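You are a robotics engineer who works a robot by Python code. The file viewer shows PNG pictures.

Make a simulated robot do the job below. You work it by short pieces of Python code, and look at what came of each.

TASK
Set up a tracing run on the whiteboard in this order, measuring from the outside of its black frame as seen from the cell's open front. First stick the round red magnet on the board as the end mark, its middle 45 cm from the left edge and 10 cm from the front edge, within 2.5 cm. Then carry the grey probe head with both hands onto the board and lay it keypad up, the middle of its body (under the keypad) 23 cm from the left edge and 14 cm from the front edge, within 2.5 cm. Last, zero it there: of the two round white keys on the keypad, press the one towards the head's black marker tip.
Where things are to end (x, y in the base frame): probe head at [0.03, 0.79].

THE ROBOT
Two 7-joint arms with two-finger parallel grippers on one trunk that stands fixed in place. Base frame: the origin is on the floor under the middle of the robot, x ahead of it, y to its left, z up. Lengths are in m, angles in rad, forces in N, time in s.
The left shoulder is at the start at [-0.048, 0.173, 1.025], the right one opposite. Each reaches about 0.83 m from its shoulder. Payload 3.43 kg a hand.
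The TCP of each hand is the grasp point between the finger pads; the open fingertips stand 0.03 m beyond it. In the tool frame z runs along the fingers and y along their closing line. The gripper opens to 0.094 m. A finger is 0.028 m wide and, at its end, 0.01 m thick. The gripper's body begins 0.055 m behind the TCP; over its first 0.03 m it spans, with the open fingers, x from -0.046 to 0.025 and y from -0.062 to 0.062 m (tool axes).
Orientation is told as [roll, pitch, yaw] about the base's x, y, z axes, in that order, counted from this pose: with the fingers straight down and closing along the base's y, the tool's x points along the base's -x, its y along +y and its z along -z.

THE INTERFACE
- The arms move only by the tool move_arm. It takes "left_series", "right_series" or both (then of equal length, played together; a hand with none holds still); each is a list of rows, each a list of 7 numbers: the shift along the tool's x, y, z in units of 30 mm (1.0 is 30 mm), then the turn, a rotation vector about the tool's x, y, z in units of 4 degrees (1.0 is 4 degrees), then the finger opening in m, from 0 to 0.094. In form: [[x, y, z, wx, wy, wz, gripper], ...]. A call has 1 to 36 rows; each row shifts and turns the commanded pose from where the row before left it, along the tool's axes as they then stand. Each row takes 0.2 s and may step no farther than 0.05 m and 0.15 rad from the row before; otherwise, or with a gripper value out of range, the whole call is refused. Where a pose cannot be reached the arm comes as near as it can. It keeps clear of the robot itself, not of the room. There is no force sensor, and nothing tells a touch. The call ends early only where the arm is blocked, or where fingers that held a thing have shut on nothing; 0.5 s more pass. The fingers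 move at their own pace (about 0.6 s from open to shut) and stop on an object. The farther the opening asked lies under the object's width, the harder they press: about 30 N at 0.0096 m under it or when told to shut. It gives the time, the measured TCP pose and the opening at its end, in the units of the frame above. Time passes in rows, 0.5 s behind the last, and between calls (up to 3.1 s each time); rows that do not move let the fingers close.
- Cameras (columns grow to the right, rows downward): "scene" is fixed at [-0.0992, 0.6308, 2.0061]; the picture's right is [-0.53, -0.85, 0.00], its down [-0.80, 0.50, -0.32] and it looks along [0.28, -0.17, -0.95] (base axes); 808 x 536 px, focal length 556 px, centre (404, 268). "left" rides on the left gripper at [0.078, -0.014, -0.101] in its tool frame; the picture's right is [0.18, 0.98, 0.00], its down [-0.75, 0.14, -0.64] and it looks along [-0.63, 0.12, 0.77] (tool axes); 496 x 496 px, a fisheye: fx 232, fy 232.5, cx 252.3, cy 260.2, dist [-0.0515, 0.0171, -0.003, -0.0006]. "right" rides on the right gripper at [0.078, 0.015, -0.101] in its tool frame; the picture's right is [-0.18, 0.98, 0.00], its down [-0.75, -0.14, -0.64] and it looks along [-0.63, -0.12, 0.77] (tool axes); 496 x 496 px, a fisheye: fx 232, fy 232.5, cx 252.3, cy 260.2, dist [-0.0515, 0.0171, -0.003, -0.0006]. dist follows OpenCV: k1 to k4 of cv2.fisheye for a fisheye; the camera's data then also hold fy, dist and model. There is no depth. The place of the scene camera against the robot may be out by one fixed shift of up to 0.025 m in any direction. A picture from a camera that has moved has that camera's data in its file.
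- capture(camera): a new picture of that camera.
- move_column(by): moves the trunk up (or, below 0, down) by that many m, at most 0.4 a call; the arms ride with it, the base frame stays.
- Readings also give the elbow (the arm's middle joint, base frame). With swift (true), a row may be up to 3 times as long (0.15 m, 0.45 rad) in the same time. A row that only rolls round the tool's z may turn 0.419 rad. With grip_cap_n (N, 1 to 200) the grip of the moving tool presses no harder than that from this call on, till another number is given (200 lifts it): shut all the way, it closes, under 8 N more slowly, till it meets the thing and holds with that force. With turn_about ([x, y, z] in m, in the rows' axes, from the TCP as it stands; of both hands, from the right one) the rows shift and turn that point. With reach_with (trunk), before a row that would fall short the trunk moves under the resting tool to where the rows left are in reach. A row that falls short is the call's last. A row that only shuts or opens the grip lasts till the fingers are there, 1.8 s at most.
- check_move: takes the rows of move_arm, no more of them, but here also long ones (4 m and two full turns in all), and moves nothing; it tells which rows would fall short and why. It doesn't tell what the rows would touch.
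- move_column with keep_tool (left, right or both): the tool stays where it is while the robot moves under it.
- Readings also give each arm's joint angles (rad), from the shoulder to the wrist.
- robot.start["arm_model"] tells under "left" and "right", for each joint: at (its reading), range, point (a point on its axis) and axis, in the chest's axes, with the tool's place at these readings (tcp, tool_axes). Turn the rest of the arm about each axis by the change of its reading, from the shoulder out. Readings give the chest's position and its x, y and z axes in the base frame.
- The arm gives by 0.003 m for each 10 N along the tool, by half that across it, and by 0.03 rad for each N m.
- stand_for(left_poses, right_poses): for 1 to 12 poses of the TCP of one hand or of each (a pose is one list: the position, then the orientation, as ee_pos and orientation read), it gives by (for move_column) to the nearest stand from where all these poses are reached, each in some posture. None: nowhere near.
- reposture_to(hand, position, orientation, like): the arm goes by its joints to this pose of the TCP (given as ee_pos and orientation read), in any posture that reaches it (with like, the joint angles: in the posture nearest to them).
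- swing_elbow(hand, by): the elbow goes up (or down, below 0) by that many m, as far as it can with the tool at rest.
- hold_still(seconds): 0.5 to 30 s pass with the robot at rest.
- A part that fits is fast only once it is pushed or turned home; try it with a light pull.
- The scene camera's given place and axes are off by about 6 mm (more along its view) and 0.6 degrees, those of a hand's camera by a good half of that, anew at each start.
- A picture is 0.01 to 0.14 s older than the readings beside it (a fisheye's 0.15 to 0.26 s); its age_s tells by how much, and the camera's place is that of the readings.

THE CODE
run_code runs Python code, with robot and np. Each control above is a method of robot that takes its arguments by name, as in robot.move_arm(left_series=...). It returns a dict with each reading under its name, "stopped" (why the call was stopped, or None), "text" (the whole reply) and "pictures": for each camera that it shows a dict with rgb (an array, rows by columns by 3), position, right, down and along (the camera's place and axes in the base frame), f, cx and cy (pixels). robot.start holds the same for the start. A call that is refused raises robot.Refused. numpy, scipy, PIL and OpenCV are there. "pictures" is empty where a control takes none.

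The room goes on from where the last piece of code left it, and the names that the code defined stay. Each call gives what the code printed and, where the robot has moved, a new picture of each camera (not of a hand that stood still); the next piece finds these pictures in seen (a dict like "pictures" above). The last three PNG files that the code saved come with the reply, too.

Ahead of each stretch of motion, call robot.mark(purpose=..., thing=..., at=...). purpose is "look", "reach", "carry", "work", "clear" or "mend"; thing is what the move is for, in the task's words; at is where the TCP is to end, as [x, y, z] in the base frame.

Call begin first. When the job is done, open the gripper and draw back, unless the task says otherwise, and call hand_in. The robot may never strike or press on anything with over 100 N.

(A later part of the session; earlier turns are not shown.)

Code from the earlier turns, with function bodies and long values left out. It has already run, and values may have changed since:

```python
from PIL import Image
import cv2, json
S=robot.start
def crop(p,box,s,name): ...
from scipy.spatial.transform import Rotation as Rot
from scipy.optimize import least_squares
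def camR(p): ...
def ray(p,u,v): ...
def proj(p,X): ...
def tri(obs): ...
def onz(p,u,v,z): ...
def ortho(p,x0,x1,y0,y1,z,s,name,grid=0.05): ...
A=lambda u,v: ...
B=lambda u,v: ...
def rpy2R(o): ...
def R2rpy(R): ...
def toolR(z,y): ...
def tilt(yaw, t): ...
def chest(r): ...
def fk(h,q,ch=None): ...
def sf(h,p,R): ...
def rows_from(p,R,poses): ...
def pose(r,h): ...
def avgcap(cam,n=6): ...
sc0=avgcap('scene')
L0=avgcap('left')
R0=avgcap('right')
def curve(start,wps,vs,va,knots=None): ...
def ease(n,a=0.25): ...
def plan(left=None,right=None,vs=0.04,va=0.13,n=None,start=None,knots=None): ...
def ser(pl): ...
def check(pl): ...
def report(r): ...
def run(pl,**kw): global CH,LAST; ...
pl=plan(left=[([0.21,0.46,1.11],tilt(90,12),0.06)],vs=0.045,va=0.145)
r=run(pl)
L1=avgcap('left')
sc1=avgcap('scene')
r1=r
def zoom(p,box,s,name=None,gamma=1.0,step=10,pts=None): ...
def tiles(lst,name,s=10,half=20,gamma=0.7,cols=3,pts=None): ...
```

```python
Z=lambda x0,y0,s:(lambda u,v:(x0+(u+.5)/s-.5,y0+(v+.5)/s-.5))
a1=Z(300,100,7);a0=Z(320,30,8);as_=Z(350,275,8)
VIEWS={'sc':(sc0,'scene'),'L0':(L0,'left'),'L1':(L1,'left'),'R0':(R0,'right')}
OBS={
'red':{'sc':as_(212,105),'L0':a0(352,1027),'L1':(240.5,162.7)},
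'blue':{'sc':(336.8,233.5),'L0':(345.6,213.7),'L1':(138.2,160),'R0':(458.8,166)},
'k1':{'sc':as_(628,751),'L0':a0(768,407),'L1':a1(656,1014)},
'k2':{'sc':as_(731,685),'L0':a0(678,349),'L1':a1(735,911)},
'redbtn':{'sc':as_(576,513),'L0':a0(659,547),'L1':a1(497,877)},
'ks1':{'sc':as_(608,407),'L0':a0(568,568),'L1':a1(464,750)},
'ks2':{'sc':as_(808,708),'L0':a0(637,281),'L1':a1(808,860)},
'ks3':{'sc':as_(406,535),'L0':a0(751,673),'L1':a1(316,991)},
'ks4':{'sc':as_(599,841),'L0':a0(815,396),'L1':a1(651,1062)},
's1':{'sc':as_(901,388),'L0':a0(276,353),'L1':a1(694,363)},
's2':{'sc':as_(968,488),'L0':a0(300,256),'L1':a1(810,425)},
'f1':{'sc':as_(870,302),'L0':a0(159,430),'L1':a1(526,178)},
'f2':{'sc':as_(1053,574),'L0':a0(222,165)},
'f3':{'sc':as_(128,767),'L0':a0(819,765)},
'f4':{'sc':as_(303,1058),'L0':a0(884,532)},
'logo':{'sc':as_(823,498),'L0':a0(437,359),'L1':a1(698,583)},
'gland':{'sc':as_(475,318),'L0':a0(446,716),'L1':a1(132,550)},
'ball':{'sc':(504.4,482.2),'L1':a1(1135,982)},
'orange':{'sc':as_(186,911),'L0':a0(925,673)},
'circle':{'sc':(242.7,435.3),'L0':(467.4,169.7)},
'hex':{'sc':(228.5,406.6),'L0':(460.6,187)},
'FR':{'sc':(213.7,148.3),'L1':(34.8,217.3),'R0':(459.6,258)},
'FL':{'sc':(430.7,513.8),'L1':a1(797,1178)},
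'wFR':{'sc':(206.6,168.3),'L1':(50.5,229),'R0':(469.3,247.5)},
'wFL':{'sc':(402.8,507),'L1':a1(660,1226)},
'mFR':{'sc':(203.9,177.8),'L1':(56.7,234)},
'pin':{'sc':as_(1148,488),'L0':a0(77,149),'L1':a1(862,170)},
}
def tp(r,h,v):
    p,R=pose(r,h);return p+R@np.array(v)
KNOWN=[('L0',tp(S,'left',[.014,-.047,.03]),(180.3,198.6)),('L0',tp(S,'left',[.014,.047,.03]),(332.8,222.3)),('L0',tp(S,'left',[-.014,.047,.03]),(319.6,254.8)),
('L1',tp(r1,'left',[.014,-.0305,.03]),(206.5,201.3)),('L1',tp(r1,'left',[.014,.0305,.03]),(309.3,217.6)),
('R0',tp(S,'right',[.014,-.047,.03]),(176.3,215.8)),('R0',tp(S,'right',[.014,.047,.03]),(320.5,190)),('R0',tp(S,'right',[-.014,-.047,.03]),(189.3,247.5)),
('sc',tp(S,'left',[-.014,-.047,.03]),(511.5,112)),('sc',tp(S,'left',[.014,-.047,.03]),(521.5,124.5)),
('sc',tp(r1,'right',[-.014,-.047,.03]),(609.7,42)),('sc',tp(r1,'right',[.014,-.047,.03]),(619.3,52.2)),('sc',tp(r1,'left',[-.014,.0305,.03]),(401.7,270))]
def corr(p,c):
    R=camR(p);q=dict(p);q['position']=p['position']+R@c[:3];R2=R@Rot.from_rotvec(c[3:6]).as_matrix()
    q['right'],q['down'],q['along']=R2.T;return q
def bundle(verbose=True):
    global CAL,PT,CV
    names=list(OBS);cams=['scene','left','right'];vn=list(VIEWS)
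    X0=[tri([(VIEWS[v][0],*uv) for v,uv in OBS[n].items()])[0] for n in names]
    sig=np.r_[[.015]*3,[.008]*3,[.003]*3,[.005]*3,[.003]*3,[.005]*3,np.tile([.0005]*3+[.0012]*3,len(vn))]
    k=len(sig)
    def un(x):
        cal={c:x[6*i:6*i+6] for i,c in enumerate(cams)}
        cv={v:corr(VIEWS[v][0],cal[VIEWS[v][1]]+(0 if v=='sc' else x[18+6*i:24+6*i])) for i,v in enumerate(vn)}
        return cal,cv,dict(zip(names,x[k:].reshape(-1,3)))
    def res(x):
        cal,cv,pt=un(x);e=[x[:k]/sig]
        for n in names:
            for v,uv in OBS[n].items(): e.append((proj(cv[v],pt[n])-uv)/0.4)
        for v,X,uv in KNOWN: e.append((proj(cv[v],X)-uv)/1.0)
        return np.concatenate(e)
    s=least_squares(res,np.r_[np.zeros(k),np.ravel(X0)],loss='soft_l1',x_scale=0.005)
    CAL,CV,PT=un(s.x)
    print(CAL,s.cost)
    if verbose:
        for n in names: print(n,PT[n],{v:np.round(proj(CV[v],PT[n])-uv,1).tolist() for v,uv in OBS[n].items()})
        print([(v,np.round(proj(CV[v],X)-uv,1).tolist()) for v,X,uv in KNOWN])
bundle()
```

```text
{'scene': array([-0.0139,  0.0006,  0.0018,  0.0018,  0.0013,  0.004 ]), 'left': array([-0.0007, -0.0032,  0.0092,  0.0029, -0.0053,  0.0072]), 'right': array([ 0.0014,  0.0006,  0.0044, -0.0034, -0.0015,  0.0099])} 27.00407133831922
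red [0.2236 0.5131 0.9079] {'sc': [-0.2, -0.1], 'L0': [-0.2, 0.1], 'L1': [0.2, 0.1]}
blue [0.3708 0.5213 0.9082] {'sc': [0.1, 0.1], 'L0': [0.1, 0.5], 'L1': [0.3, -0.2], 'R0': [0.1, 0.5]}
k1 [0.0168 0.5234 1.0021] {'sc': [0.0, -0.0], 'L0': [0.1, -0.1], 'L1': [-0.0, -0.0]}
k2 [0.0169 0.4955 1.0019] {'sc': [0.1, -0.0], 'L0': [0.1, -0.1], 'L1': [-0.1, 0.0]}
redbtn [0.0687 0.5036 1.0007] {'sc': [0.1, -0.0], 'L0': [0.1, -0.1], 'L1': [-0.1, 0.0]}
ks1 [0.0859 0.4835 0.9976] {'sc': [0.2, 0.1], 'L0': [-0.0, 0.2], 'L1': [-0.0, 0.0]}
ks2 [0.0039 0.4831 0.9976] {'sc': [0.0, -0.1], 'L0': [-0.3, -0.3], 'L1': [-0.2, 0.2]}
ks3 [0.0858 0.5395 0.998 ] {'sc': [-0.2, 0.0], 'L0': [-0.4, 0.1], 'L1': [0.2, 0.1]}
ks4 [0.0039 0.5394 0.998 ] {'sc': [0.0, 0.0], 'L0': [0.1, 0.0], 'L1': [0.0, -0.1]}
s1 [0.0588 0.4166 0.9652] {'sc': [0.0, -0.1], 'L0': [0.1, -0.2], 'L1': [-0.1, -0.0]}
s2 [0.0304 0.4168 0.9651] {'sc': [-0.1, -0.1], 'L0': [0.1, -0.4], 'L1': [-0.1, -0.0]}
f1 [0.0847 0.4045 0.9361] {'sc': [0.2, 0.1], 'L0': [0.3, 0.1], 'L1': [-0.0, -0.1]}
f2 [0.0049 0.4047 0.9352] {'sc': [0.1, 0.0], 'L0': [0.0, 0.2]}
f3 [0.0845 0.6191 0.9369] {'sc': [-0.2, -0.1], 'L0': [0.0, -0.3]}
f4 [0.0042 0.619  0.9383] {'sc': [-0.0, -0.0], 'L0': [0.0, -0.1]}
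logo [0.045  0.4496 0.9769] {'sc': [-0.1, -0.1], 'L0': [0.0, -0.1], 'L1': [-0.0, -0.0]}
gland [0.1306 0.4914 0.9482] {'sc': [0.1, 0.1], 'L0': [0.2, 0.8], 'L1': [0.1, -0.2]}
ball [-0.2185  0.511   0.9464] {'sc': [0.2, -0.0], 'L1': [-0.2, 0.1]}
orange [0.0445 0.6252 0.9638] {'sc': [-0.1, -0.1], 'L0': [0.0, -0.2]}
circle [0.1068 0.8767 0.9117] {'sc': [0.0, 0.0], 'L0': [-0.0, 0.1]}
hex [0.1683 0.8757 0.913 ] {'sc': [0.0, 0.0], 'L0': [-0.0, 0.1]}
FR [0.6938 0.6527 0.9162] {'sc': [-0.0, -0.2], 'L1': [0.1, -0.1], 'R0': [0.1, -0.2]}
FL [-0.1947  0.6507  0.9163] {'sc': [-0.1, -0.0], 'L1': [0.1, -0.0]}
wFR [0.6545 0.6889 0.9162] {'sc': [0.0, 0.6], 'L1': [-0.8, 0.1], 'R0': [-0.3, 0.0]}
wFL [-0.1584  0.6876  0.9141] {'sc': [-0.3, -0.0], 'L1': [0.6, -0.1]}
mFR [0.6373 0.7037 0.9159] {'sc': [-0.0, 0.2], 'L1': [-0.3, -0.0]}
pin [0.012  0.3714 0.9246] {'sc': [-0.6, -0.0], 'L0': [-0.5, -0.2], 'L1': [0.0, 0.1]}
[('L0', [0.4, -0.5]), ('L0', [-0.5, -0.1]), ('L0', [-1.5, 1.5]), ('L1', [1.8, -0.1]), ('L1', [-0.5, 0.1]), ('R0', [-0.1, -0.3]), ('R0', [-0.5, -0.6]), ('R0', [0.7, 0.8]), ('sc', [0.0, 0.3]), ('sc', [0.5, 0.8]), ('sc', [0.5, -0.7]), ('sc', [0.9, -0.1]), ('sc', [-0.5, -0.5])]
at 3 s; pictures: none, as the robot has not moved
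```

```python
KN=[('L0',S,'left',1,-1,(180.3,198.6)),('L0',S,'left',1,1,(332.8,222.3)),('L0',S,'left',-1,1,(319.6,254.8)),
('L1',r1,'left',1,-1,(206.5,201.3)),('L1',r1,'left',1,1,(309.3,217.6)),
('R0',S,'right',1,-1,(176.3,215.8)),('R0',S,'right',1,1,(320.5,190)),('R0',S,'right',-1,-1,(189.3,247.5)),
('sc',S,'left',-1,-1,(511.5,112)),('sc',S,'left',1,-1,(521.5,124.5)),
('sc',r1,'right',-1,-1,(609.7,42)),('sc',r1,'right',1,-1,(619.3,52.2)),('sc',r1,'left',-1,1,(401.7,270)),
('L0',S,'right',1,-1,(20.2,209.6)),('L0',S,'right',-1,-1,(25.4,225.4))]
def bundle(verbose=True,gs=0.002):
    global CAL,PT,CV,FG
    names=list(OBS);cams=['scene','left','right'];vn=list(VIEWS)
    X0=[tri([(VIEWS[v][0],*uv) for v,uv in OBS[n].items()])[0] for n in names]
    sig=np.r_[[.015]*3,[.008]*3,[.0025,.0025,.004],[.005]*3,[.0025,.0025,.004],[.005]*3,np.tile([.0005]*3+[.0012]*3,len(vn)),[.001,gs,.0007]]
    k=len(sig)
    def un(x):
        cal={c:x[6*i:6*i+6] for i,c in enumerate(cams)}
        cv={v:corr(VIEWS[v][0],cal[VIEWS[v][1]]+(0 if v=='sc' else x[18+6*i:24+6*i])) for i,v in enumerate(vn)}
        return cal,cv,dict(zip(names,x[k:].reshape(-1,3))),x[k-3:k]
    def kres(cv,fg): return [proj(cv[v],tp(r,h,[sx*(.014+fg[0]),sy*(r[h+'_gripper_width']/2+fg[1]),.03+fg[2]]))-uv for v,r,h,sx,sy,uv in KN]
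    def res(x):
        cal,cv,pt,fg=un(x);e=[x[:k]/sig]
        for n in names:
            for v,uv in OBS[n].items(): e.append((proj(cv[v],pt[n])-uv)/0.3)
        e+=[d/0.7 for d in kres(cv,fg)]
        return np.concatenate(e)
    s=least_squares(res,np.r_[np.zeros(k),np.ravel(X0)],loss='soft_l1',x_scale=0.005)
    CAL,CV,PT,FG=un(s.x)
    sd=np.sqrt(np.diag(np.linalg.inv(s.jac.T@s.jac)))
    print(CAL,'fg',FG,s.cost,'sd first pt',sd[k:k+3])
    for n in names:
        if verbose or n in ('red','k1','FL','FR','circle','s1','ball'): print(n,PT[n],{v:np.round(proj(CV[v],PT[n])-uv,1).tolist() for v,uv in OBS[n].items()})
    print(np.round(kres(CV,FG),1).tolist())
bundle(False)
```

```text
{'scene': array([-0.0128,  0.003 ,  0.0012,  0.0047,  0.001 ,  0.0046]), 'left': array([-0.0005, -0.0024,  0.0073,  0.0014, -0.0062,  0.0069]), 'right': array([ 0.0016,  0.0015,  0.002 , -0.0032, -0.003 ,  0.0113])} fg [-0.0006  0.001  -0.0002] 31.27473915250833 sd first pt [0.0006 0.0011 0.0022]
red [0.2235 0.5124 0.9102] {'sc': [-0.2, -0.1], 'L0': [-0.3, 0.1], 'L1': [0.2, 0.1]}
k1 [0.0167 0.5229 1.004 ] {'sc': [0.0, -0.0], 'L0': [0.1, -0.1], 'L1': [-0.0, -0.0]}
s1 [0.0587 0.4161 0.967 ] {'sc': [0.0, -0.1], 'L0': [0.1, -0.2], 'L1': [-0.1, -0.0]}
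ball [-0.2179  0.5106  0.9484] {'sc': [0.2, -0.0], 'L1': [-0.3, 0.1]}
circle [0.1069 0.8754 0.9139] {'sc': [0.0, 0.0], 'L0': [-0.0, 0.1]}
FR [0.6937 0.6517 0.9188] {'sc': [-0.0, -0.2], 'L1': [0.1, -0.1], 'R0': [0.2, -0.2]}
FL [-0.194   0.65    0.9188] {'sc': [-0.1, -0.0], 'L1': [0.1, -0.0]}
[[-0.1, -0.3], [-0.1, 0.2], [-0.3, -0.0], [0.3, -0.2], [-0.1, 0.2], [-0.1, 0.4], [0.1, -0.2], [0.0, -0.3], [0.2, 0.5], [0.2, 0.3], [0.3, -0.3], [0.4, -0.1], [-0.3, 0.1], [0.2, -0.1], [0.1, 0.3]]
at 3 s; pictures: none, as the robot has not moved
```

```python
robot.mark(purpose='reach',thing='round red magnet',at=[0.2235,0.5087,0.934])
pl=plan(left=[([0.2235,0.5075,0.967],tilt(90,15),0.055)])
r2=run(pl)
L2=avgcap('left');sc2=avgcap('scene')
c2=corr(L2,CAL['left'])
th=np.linspace(0,2*np.pi,40)
circ=lambda c,r:np.array(c)+r*np.stack([np.cos(th),np.sin(th),0*th],1)
zoom(c2,(0,100,496,400),3,'a.png',0.7,20,[PT[n] for n in PT]);
zoom(c2,(190,170,330,280),8,'b.png',0.7,10,[circ(PT['red'],0.0155),circ(PT['red']-[0,0,.01],0.0155)]);
zoom(c2,(330,170,496,370),7,'c.png',0.6,10);
```

```text
left pos [0.221  0.5062 0.9674] err mm [-2.5 -1.3  0.4] rot err deg [ 0.1835 -0.2212  0.0093] grip 0.0549 
   q [1.567, -0.03, 0.862, 1.929, -0.499, 0.78, 1.143] elbow [0.0156, 0.2959, 1.319]
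right pos [0.2973 0.0016 1.2283] err mm [ 0.  -0.3  0.1] rot err deg [0.     0.     0.0573] grip 0.0941 
   q [-0.869, 0.337, -0.059, 1.124, -0.321, 1.838, 0.73] elbow [0.0833, -0.173, 1.3227]
t 5.0 stopped None chest [-0.0769, -0.0003, 1.0287] [[0.9924, 0.0, -0.1231], [0.0, 1.0, 0.0002], [0.1231, -0.0002, 0.9924]] [-0.3, 0.036]
{"left joints allow a turn about the tool's z of": [4.014, -2.094]}
at 5 s; pictures: scene, left, a.png, b.png, c.png
```

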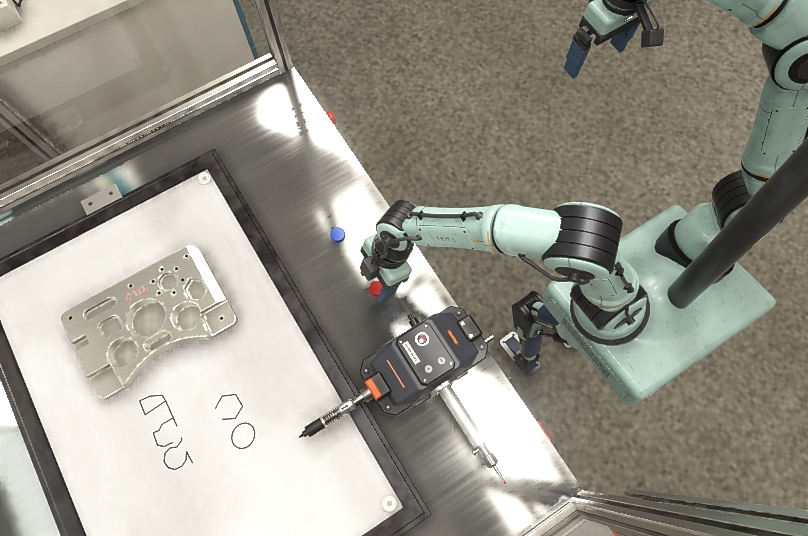

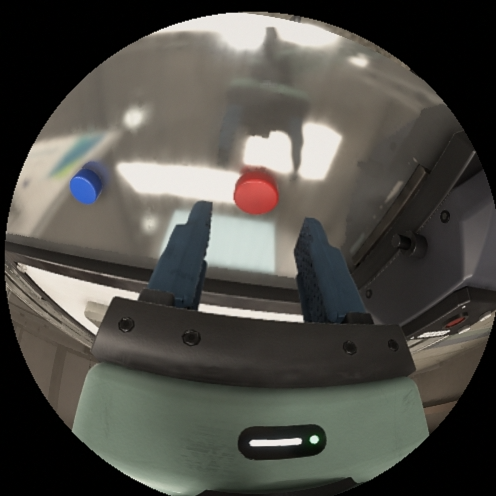

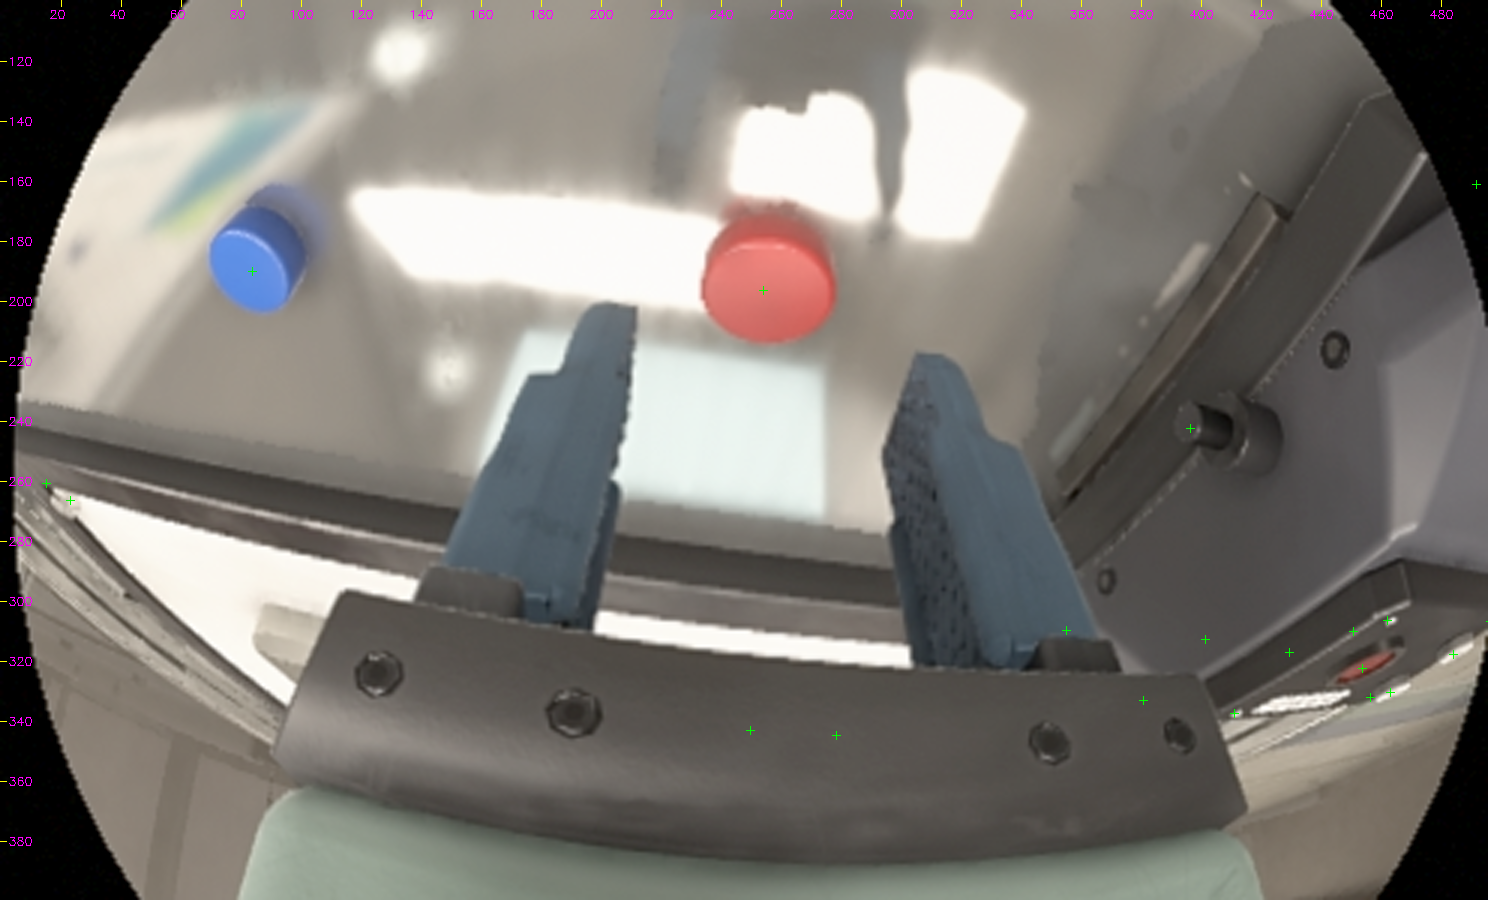

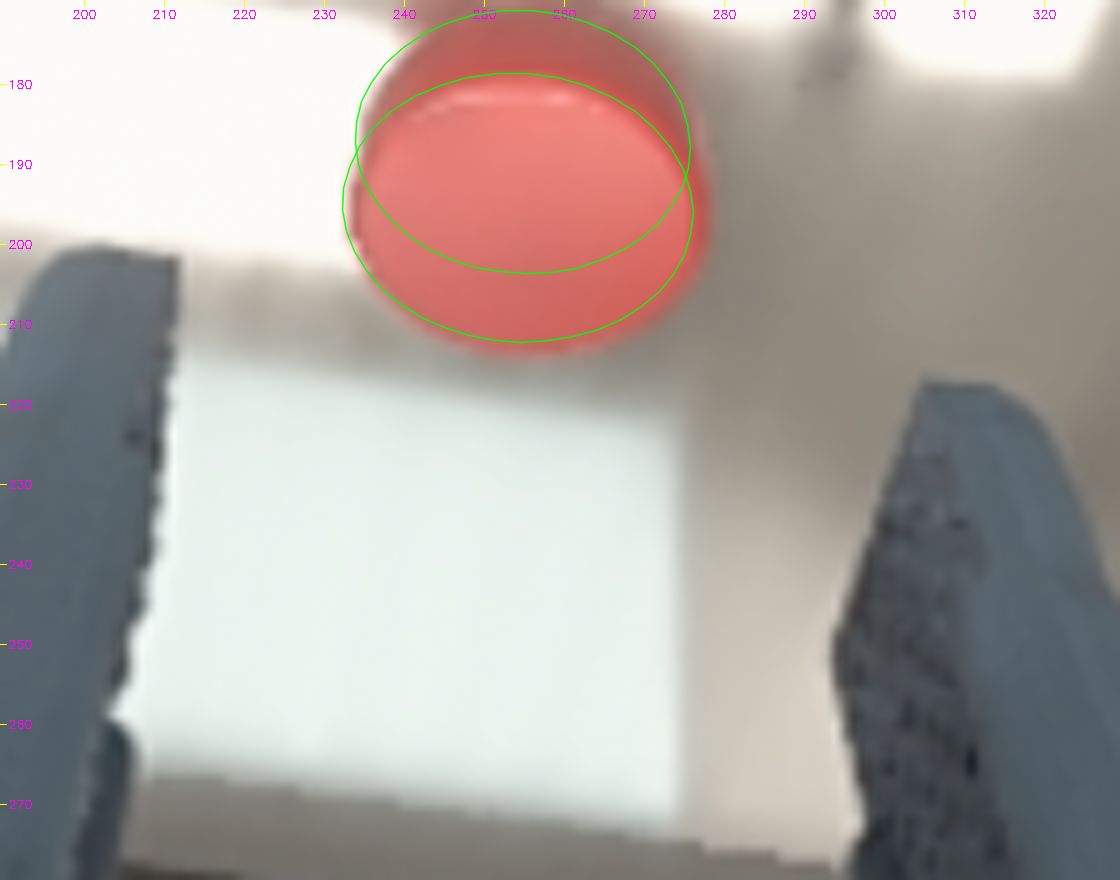

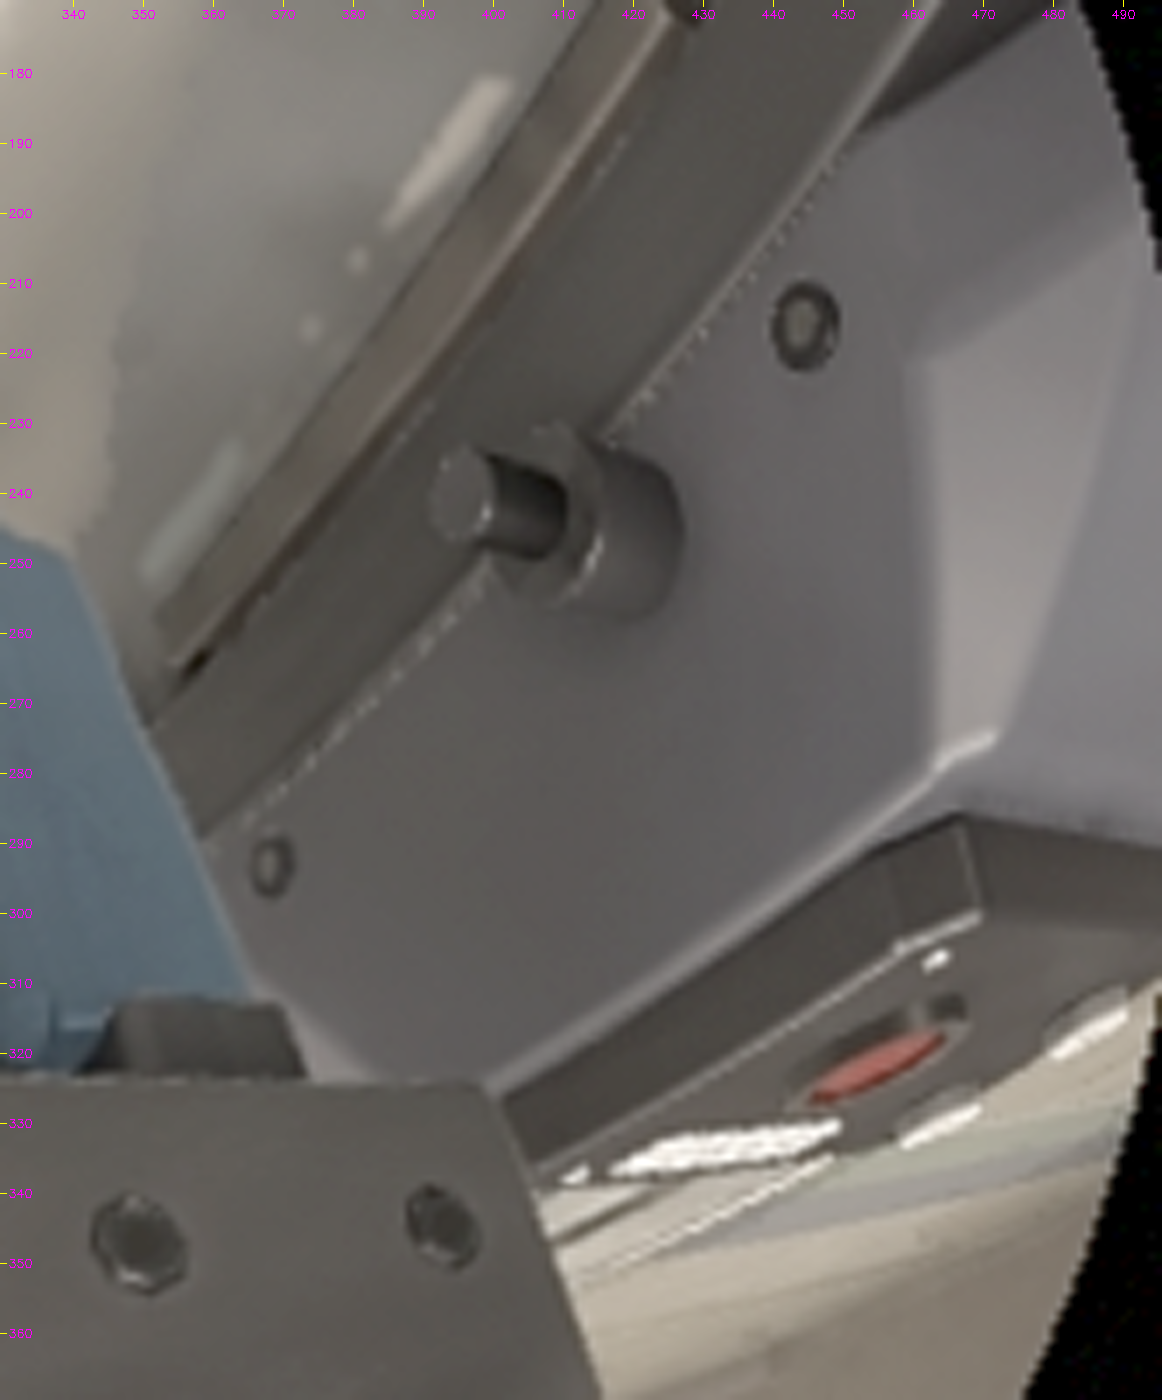

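```python
a2=Z(330,170,7)
VIEWS['L2']=(L2,'left')
OBS['red']['L2']=(255.7,197.6);OBS['blue']['L2']=(83.5,190.2);OBS['gland']['L2']=a2(461,494);OBS['ks1']['L2']=a2(935,959);OBS['ks3']['L2']=a2(574,1175)
OBS['k1']['L2']=a2(940,1126);OBS['k2']['L2']=a2(1088,1034);OBS['redbtn']['L2']=a2(876,1069)
KN+=[('L2',r2,'left',1,-1,(211.8,201.7)),('L2',r2,'left',1,1,(304.7,216.6)),('L2',r2,'left',-1,1,(293.5,250.5))]
bundle(False)
for zb in (0.895,0.9,0.905):
    for s in (-1,1):
        for sx in (-1,1):
            X=tp(r2,'left',[sx*.0135,s*.0285,.03]);X[2]=2*zb-X[2];print(zb,s,sx,proj(CV['L2'],X))
zoom(CV['L2'],(190,110,330,230),8,'b.png',1.0,10,[circ(PT['red'],0.016),circ(PT['red']-[0,0,.01],0.016)]);
```

```text
{'scene': array([-0.0134,  0.0025,  0.0016,  0.0041,  0.0017,  0.0043]), 'left': array([-0.0006, -0.0023,  0.0074,  0.0023, -0.006 ,  0.0073]), 'right': array([ 0.0016,  0.0016,  0.0019, -0.0023, -0.0028,  0.0111])} fg [-0.0006  0.0011 -0.0001] 37.630656668689554 sd first pt [0.0003 0.0009 0.0013]
red [0.2226 0.5119 0.9118] {'sc': [0.0, -0.1], 'L0': [-0.0, 0.0], 'L1': [0.7, 0.5], 'L2': [-0.1, -0.1]}
k1 [0.0166 0.5226 1.0042] {'sc': [0.0, -0.1], 'L0': [0.1, -0.1], 'L1': [0.0, -0.0], 'L2': [-0.0, -0.0]}
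s1 [0.0585 0.416  0.9671] {'sc': [0.0, -0.1], 'L0': [0.1, -0.2], 'L1': [-0.1, -0.0]}
ball [-0.2181  0.5104  0.9486] {'sc': [0.2, -0.0], 'L1': [-0.3, 0.1]}
circle [0.1066 0.875  0.9141] {'sc': [0.0, 0.0], 'L0': [-0.0, 0.1]}
FR [0.6928 0.6514 0.9189] {'sc': [-0.0, -0.2], 'L1': [0.1, -0.1], 'R0': [0.2, -0.2]}
FL [-0.1942  0.6497  0.9189] {'sc': [-0.1, -0.0], 'L1': [0.1, -0.0]}
[[-0.2, -0.3], [0.0, 0.3], [-0.2, 0.0], [0.0, -0.2], [-0.3, 0.1], [-0.1, 0.4], [0.1, -0.2], [-0.0, -0.3], [0.2, 0.5], [0.3, 0.3], [0.4, -0.3], [0.4, -0.2], [-0.4, 0.1], [0.2, -0.1], [0.0, 0.3], [0.5, 0.0], [0.2, 0.0], [-0.2, -0.0]]
0.895 -1 -1 [227.3684 163.8894]
0.895 -1 1 [229.4316 143.556 ]
0.895 1 -1 [286.0519 173.9897]
0.895 1 1 [293.9227 155.2194]
0.9 -1 -1 [225.9    169.2915]
0.9 -1 1 [227.8493 148.5203]
0.9 1 -1 [286.7115 179.6918]
0.9 1 1 [295.0235 160.6227]
0.905 -1 -1 [224.3334 175.1484]
0.905 -1 1 [226.1382 153.9716]
0.905 1 -1 [287.4014 185.8533]
0.905 1 1 [296.1965 166.5313]
at 5 s; pictures: b.png
```

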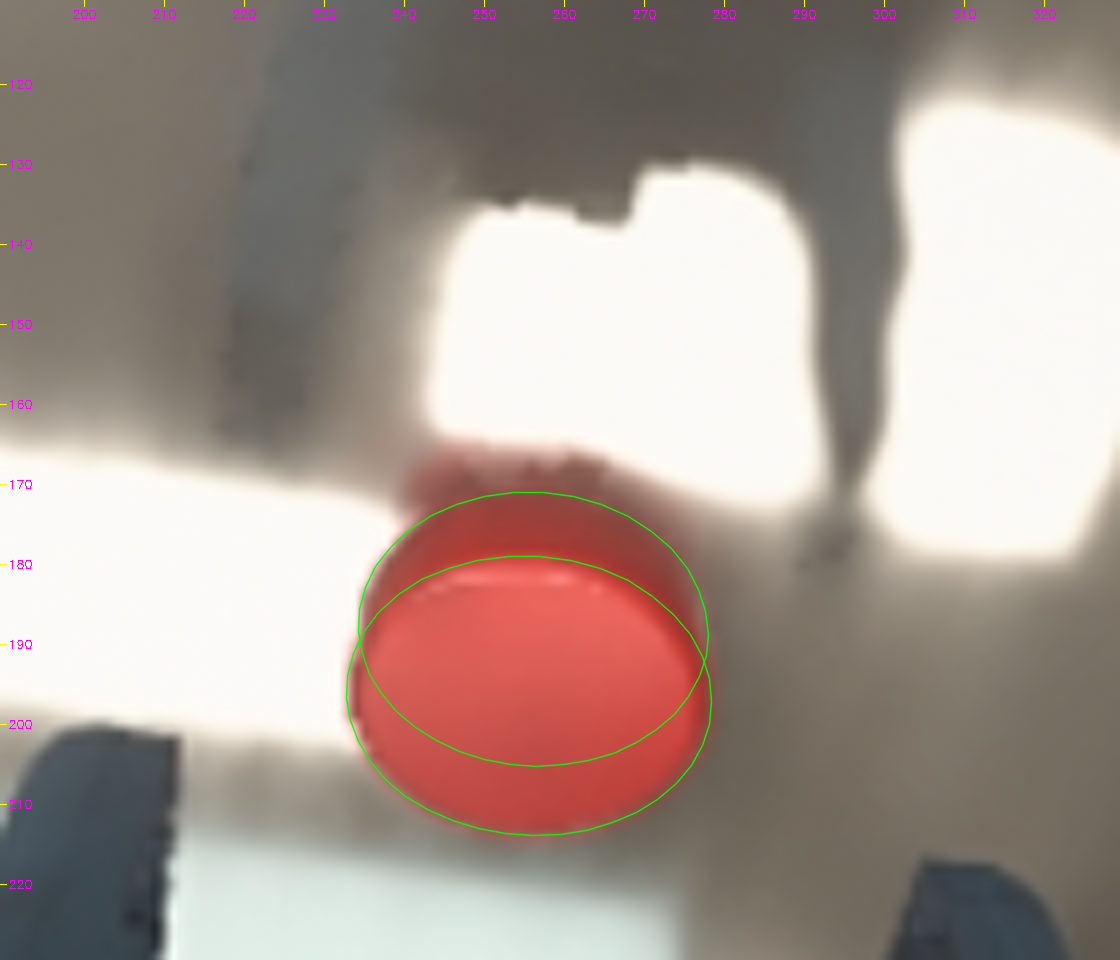

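```python
G=np.array([0.2245,0.509,0.9342]);RG=tilt(90,15)
robot.mark(purpose='reach',thing='round red magnet',at=G.tolist())
pl=plan(left=[(G,RG,0.048)],n=4)
pl['left']+=[(G,RG,0.048),(G,RG,0.018)]
r3=run(pl)
L3=avgcap('left',3)
zoom(L3,(180,160,340,300),6,'b.png',0.8,10);
```

```text
left pos [0.2267 0.5088 0.9337] err mm [ 2.2 -0.2 -0.5] rot err deg [ 0.0689 -0.2213  0.0095] grip 0.0305 
   q [1.527, 0.075, 0.866, 1.953, -0.672, 0.74, 1.302] elbow [0.0179, 0.3281, 1.3078]
right pos [0.2973 0.0019 1.2282] err mm [0. 0. 0.] rot err deg [0.     0.     0.0573] grip 0.0941 
   q [-0.869, 0.337, -0.059, 1.124, -0.321, 1.838, 0.73] elbow [0.0833, -0.173, 1.3227]
t 6.8 stopped None chest [-0.0768, -0.0001, 1.0287] [[0.9924, 0.0, -0.1232], [0.0, 1.0, 0.0], [0.1232, 0.0, 0.9924]] [-0.3, 0.036]
{"left joints allow a turn about the tool's z of": [4.712, -1.745]}
at 7 s; pictures: scene, left, b.png
```

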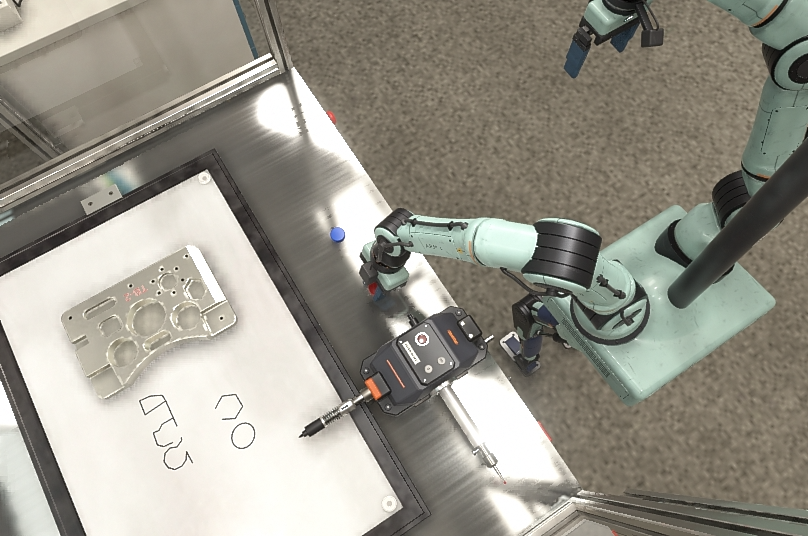

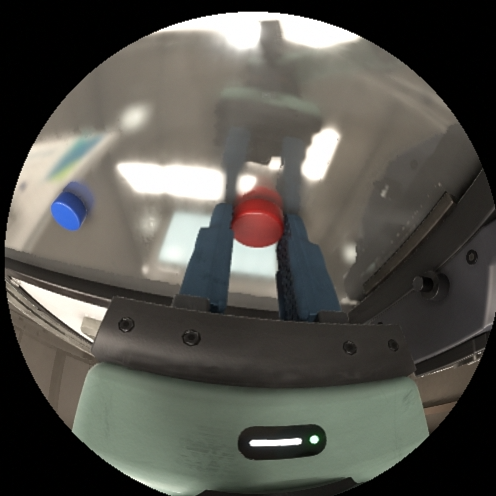

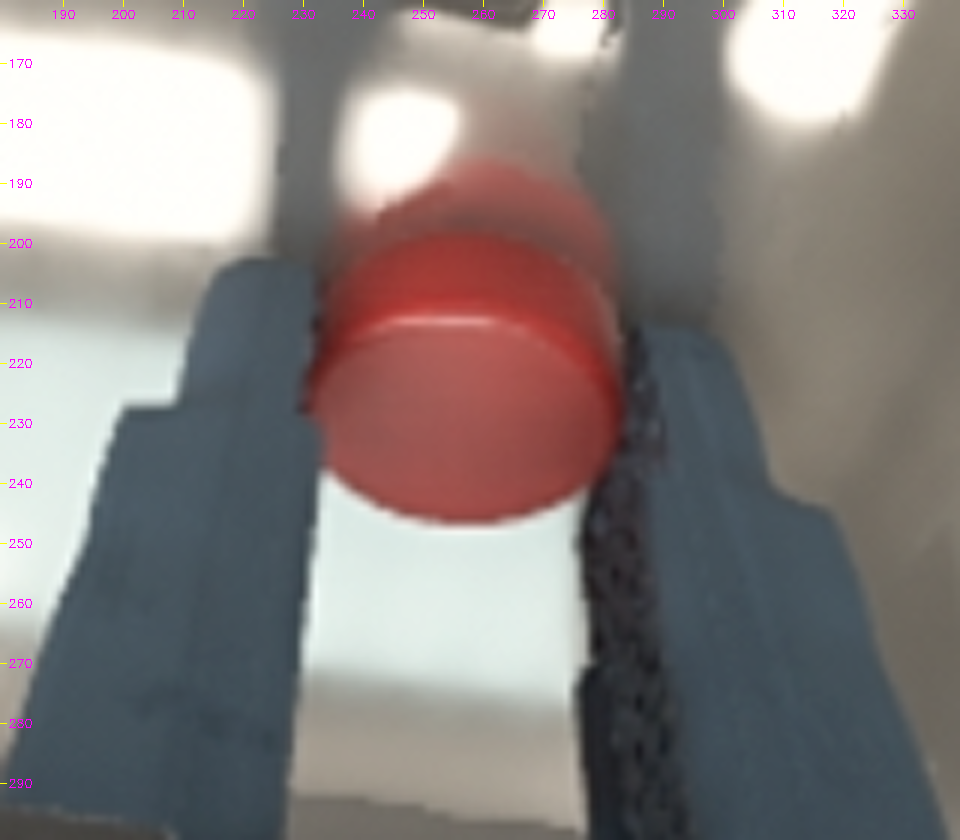

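```python
RP=tilt(80,15)
pl=plan(left=[([0.2245,0.513,0.975],RG,0.018),([0.238,0.62,1.005],tilt(86,15),0.018),([0.2545,0.747,0.972],RP,0.018)],vs=0.04)
c=check(pl);print(len(pl['left']),c)
if 'every row' in c:
    robot.mark(purpose='carry',thing='round red magnet',at=[0.2545,0.747,0.948])
    r4=run(pl)
    L4=avgcap('left');sc4=avgcap('scene')
    c4=corr(L4,CAL['left'])
    zoom(c4,(0,0,496,400),3,'a.png',0.8,20,[PT[n] for n in PT]);
    zoom(L4,(180,160,340,300),6,'b.png',1,10);
```

```text
11 every row is in reach
left pos [0.2542 0.7468 0.9727] err mm [-0.3 -0.2  0.7] rot err deg [-0.2047  0.0925 -0.0577] grip 0.0305 
   q [1.237, 0.764, 0.789, 0.565, -0.827, 1.361, 0.539] elbow [0.0703, 0.4526, 1.1394]
right pos [0.2973 0.0018 1.2283] err mm [ 0.  -0.1  0.1] rot err deg [0.     0.     0.0573] grip 0.0941 
   q [-0.867, 0.337, -0.059, 1.129, -0.321, 1.834, 0.73] elbow [0.0847, -0.1775, 1.3258]
t 9.6 stopped None chest [-0.0765, -0.0001, 1.0293] [[0.9925, 0.0, -0.1224], [0.0, 1.0, 0.0], [0.1224, 0.0, 0.9925]] [-0.3, 0.036]
{"left joints allow a turn about the tool's z of": [3.491, -2.443]}
at 10 s; pictures: scene, left, a.png, b.png
```

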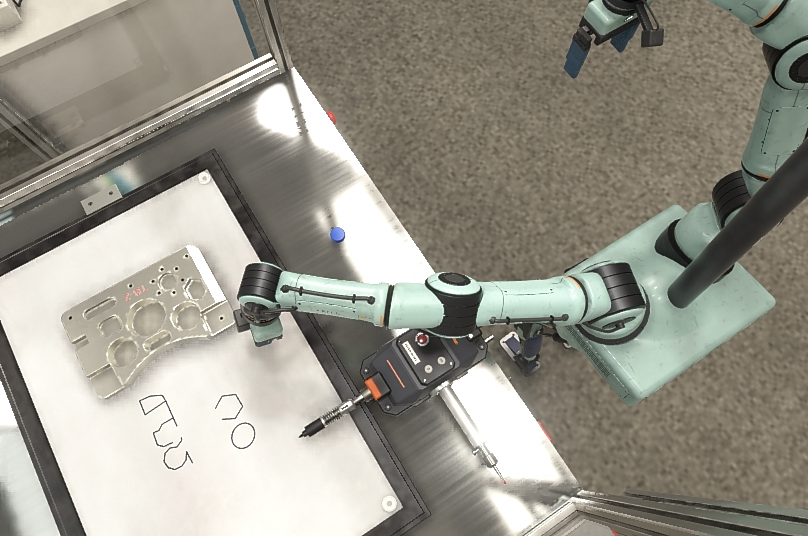

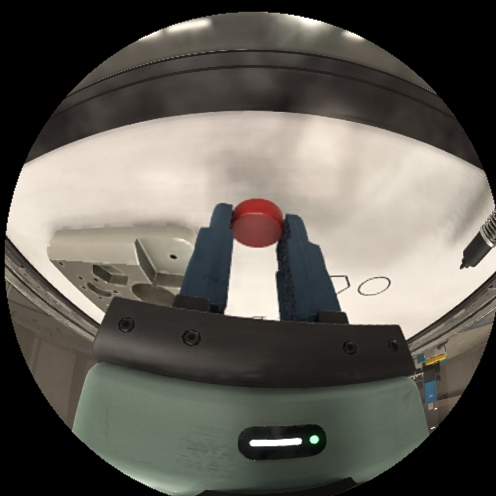

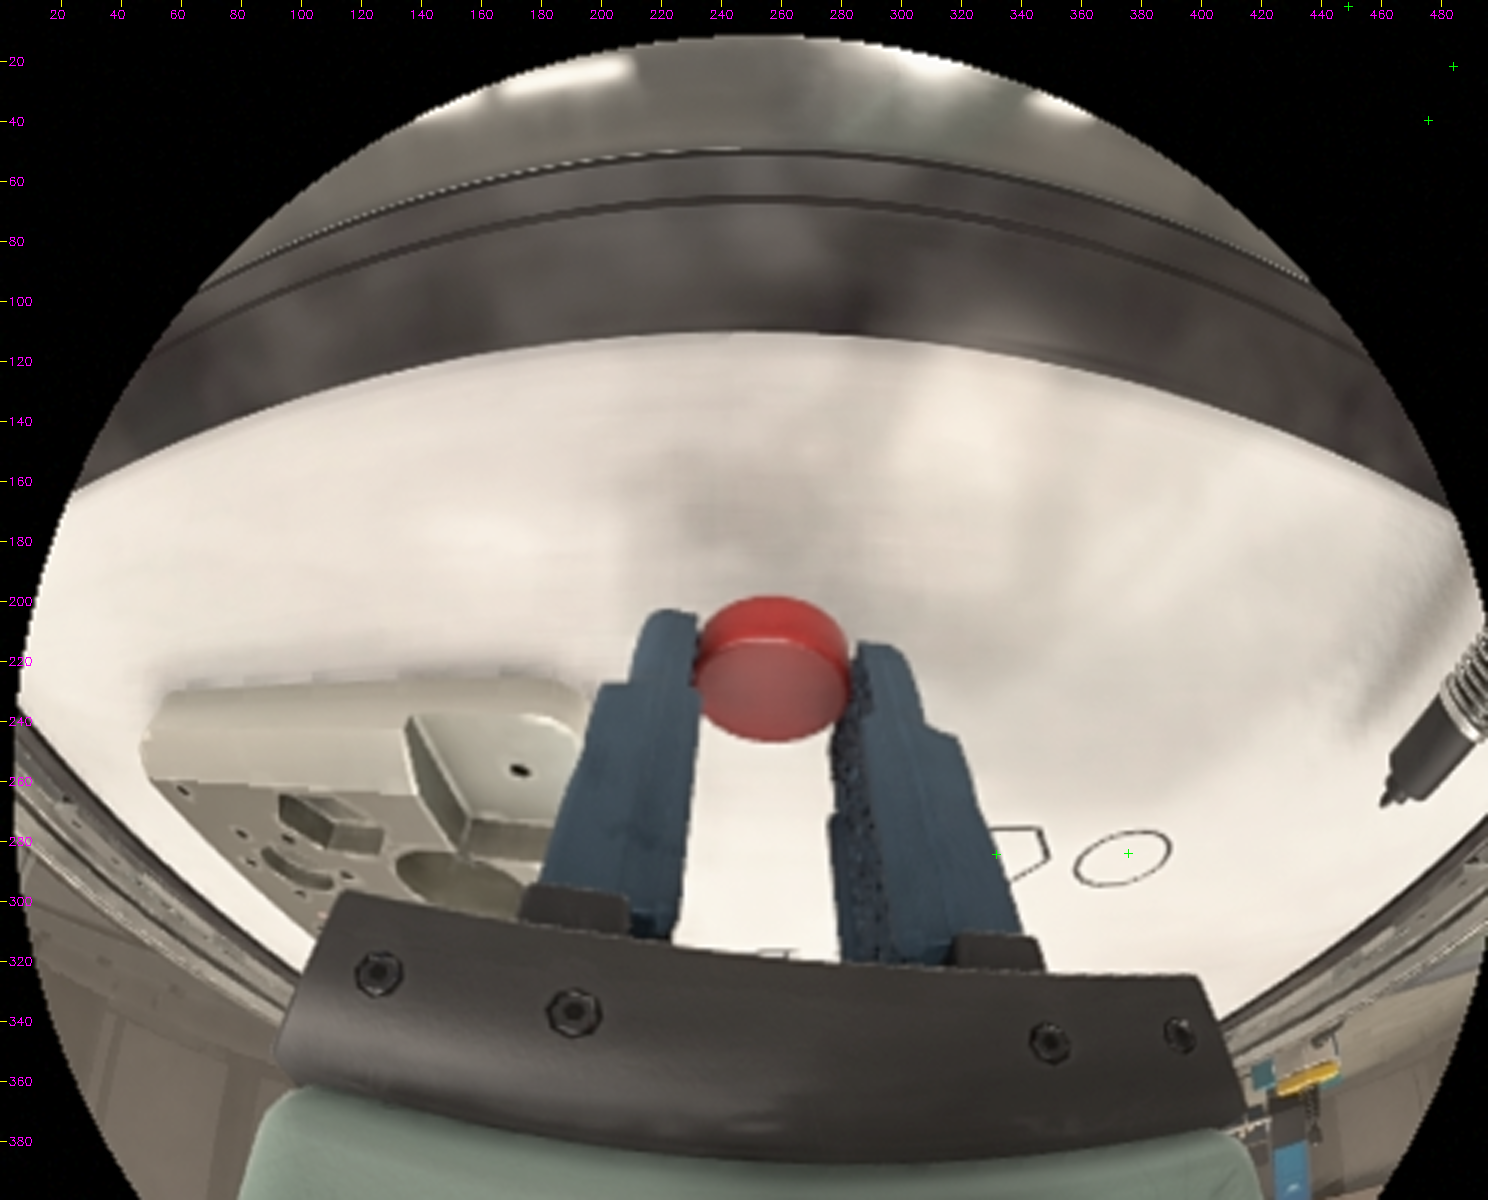

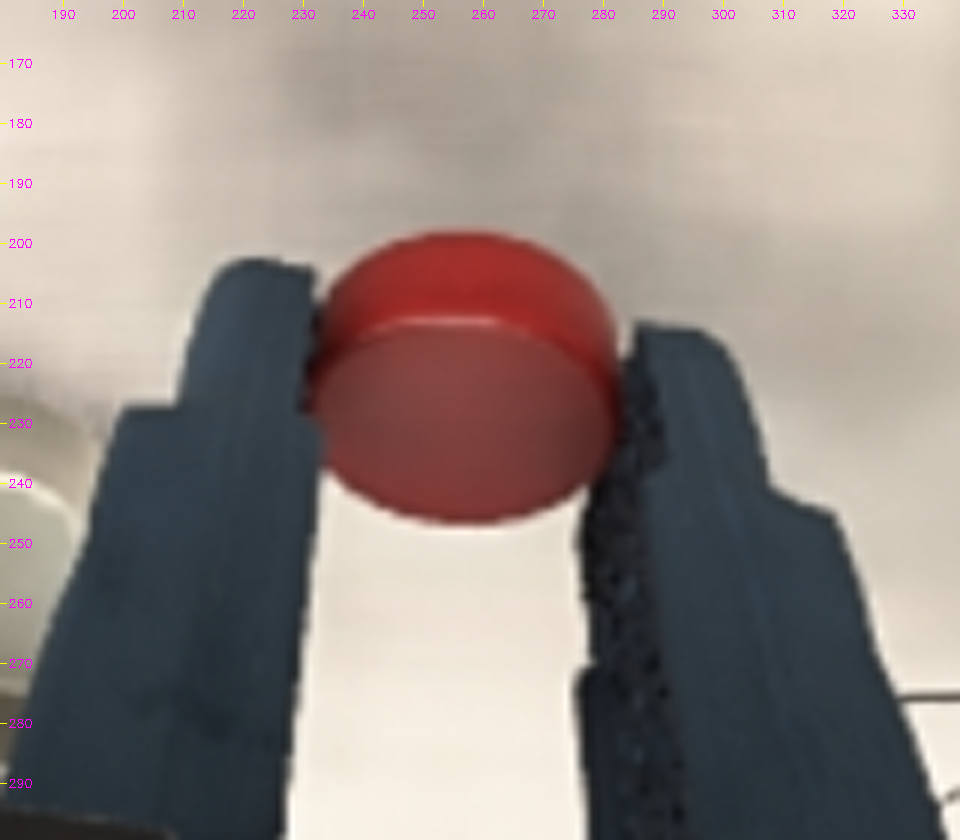

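```python
VIEWS['L4']=(L4,'left')
OBS['circle']['L4']=(373.9,285.5)
OBS['hx1']={'sc':(234.8,418),'L4':(349,285.5)};OBS['hx2']={'sc':(242.3,406),'L4':(345.7,275.7)}
OBS['mtip']={'sc':(298.2,437.2),'L4':(460,268.3)}
bundle(False)
for n in ('hx1','hx2','mtip','wFL','wFR','orange','ks1','ks2','ks3','ks4','f1','f2','f3','f4','pin','gland'): print(n,PT[n])
for uv in [(250,49.5),(120,72),(400,76)]: print('edge',onz(CV['L4'],*uv,0.919))
for uv in [(250,110),(100,131),(420,139)]: print('white',onz(CV['L4'],*uv,0.916))
print(onz(CV['L4'],256.8,229,0.9727-0.0337+0.011))
ortho(CV['sc'],-0.3,0.25,0.33,0.83,0.95,2400,'a.png',0.05);
```

```text
{'scene': array([-0.0125, -0.0014, -0.0005,  0.0003,  0.0005,  0.0055]), 'left': array([-0.0002, -0.0024,  0.0078,  0.0026, -0.0058,  0.0077]), 'right': array([ 0.0016,  0.0015,  0.0022, -0.0023, -0.0031,  0.0113])} fg [-0.0006  0.001  -0.0001] 41.7245811581932 sd first pt [0.0004 0.0009 0.0013]
red [0.2226 0.5126 0.9111] {'sc': [0.1, -0.1], 'L0': [0.0, -0.1], 'L1': [0.7, 0.5], 'L2': [-0.2, -0.1]}
k1 [0.0165 0.5232 1.0038] {'sc': [0.0, -0.1], 'L0': [0.1, -0.1], 'L1': [0.0, -0.0], 'L2': [-0.0, -0.0]}
s1 [0.0583 0.4164 0.9666] {'sc': [0.0, -0.1], 'L0': [0.1, -0.2], 'L1': [-0.1, -0.0]}
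ball [-0.2191  0.5112  0.9478] {'sc': [0.2, -0.0], 'L1': [-0.3, 0.1]}
circle [0.107  0.877  0.9138] {'sc': [0.0, 0.0], 'L0': [0.1, 0.3], 'L4': [0.0, -0.1]}
FR [0.6939 0.6521 0.9179] {'sc': [-0.0, -0.2], 'L1': [0.1, -0.1], 'R0': [0.2, -0.2]}
FL [-0.1952  0.651   0.9179] {'sc': [-0.0, -0.0], 'L1': [0.1, -0.0]}
[[-0.1, -0.2], [0.0, 0.3], [-0.2, -0.0], [0.1, -0.3], [-0.2, 0.0], [-0.1, 0.4], [0.1, -0.2], [-0.0, -0.3], [0.0, 0.9], [0.0, 0.7], [0.3, -0.5], [0.2, -0.3], [-0.2, 0.2], [0.1, 0.1], [-0.1, 0.4], [0.4, 0.0], [0.3, 0.0], [-0.1, 0.1]]
hx1 [0.1434 0.8754 0.9146]
hx2 [0.1558 0.8533 0.9149]
mtip [0.0438 0.7852 0.9488]
wFL [-0.1588  0.6879  0.9158]
wFR [0.6547 0.6883 0.918 ]
orange [0.0443 0.6252 0.9654]
ks1 [0.0856 0.4831 0.9995]
ks2 [0.0035 0.4829 0.9991]
ks3 [0.0855 0.5394 0.9995]
ks4 [0.0035 0.5392 0.9996]
f1 [0.0843 0.4043 0.9375]
f2 [0.0044 0.4046 0.9365]
f3 [0.0843 0.619  0.9384]
f4 [0.0039 0.619  0.9398]
pin [0.0114 0.3713 0.9259]
gland [0.1298 0.4921 0.9472]
edge [0.2582 0.6509 0.919 ]
edge [0.3301 0.6505 0.919 ]
edge [0.1775 0.6501 0.919 ]
white [0.2587 0.6879 0.916 ]
white [0.3589 0.6868 0.916 ]
white [0.1481 0.6873 0.916 ]
[0.2536 0.7493 0.95  ]
at 10 s; pictures: a.png
```

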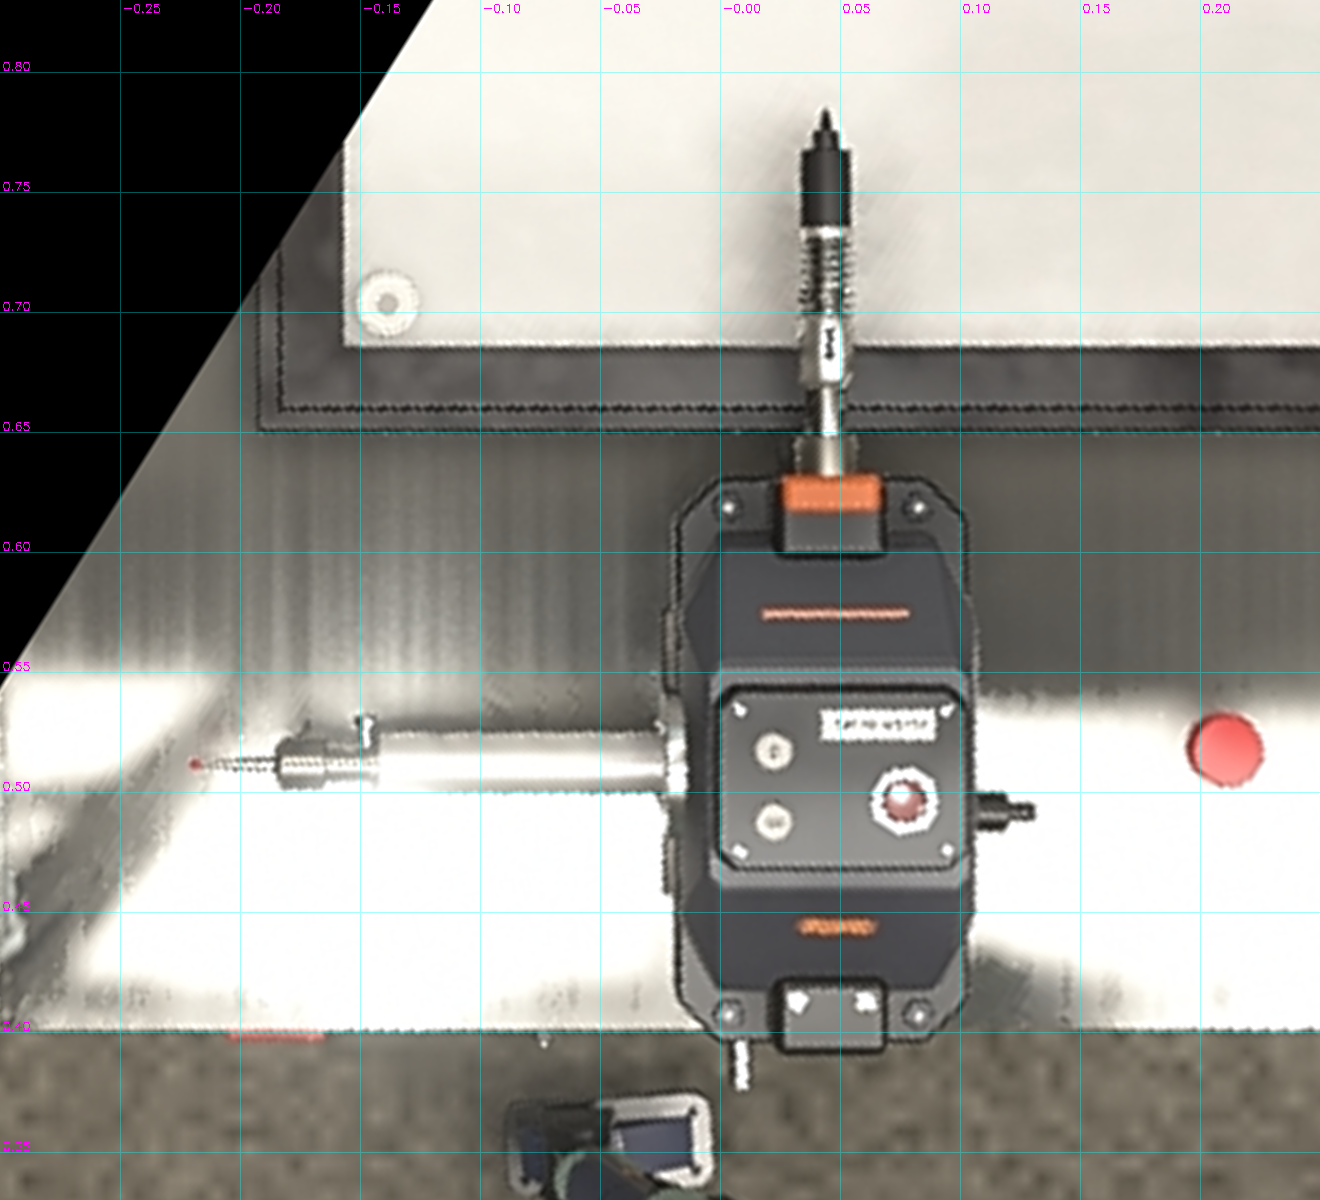

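```python
Pm=np.array([0.2552,0.748,0.9472])
robot.mark(purpose='carry',thing='round red magnet',at=Pm.tolist())
pl=plan(left=[(Pm,RP,0.018)],n=4)
pl['left']+=[(Pm,RP,0.018),(Pm,RP,0.018),(Pm,RP,0.05)]
r5=run(pl)
L5=avgcap('left',3)
zoom(L5,(180,160,340,300),6,'b.png',1,10);
```

```text
left pos [0.2568 0.746  0.9473] err mm [ 1.6 -2.   0.1] rot err deg [-0.0451  0.008  -0.187 ] grip 0.0497 
   q [1.262, 0.77, 0.777, 0.648, -0.822, 1.286, 0.576] elbow [0.0662, 0.46, 1.1375]
right pos [0.2974 0.0019 1.2282] err mm [0.1 0.  0. ] rot err deg [0.     0.     0.0573] grip 0.0941 
   q [-0.867, 0.337, -0.059, 1.129, -0.321, 1.834, 0.73] elbow [0.0847, -0.1775, 1.3258]
t 11.3 stopped None chest [-0.0765, -0.0001, 1.0293] [[0.9925, 0.0, -0.1225], [0.0, 1.0, 0.0], [0.1225, 0.0, 0.9925]] [-0.3, 0.036]
{"left joints allow a turn about the tool's z of": [3.665, -2.443]}
at 11 s; pictures: scene, left, b.png
```

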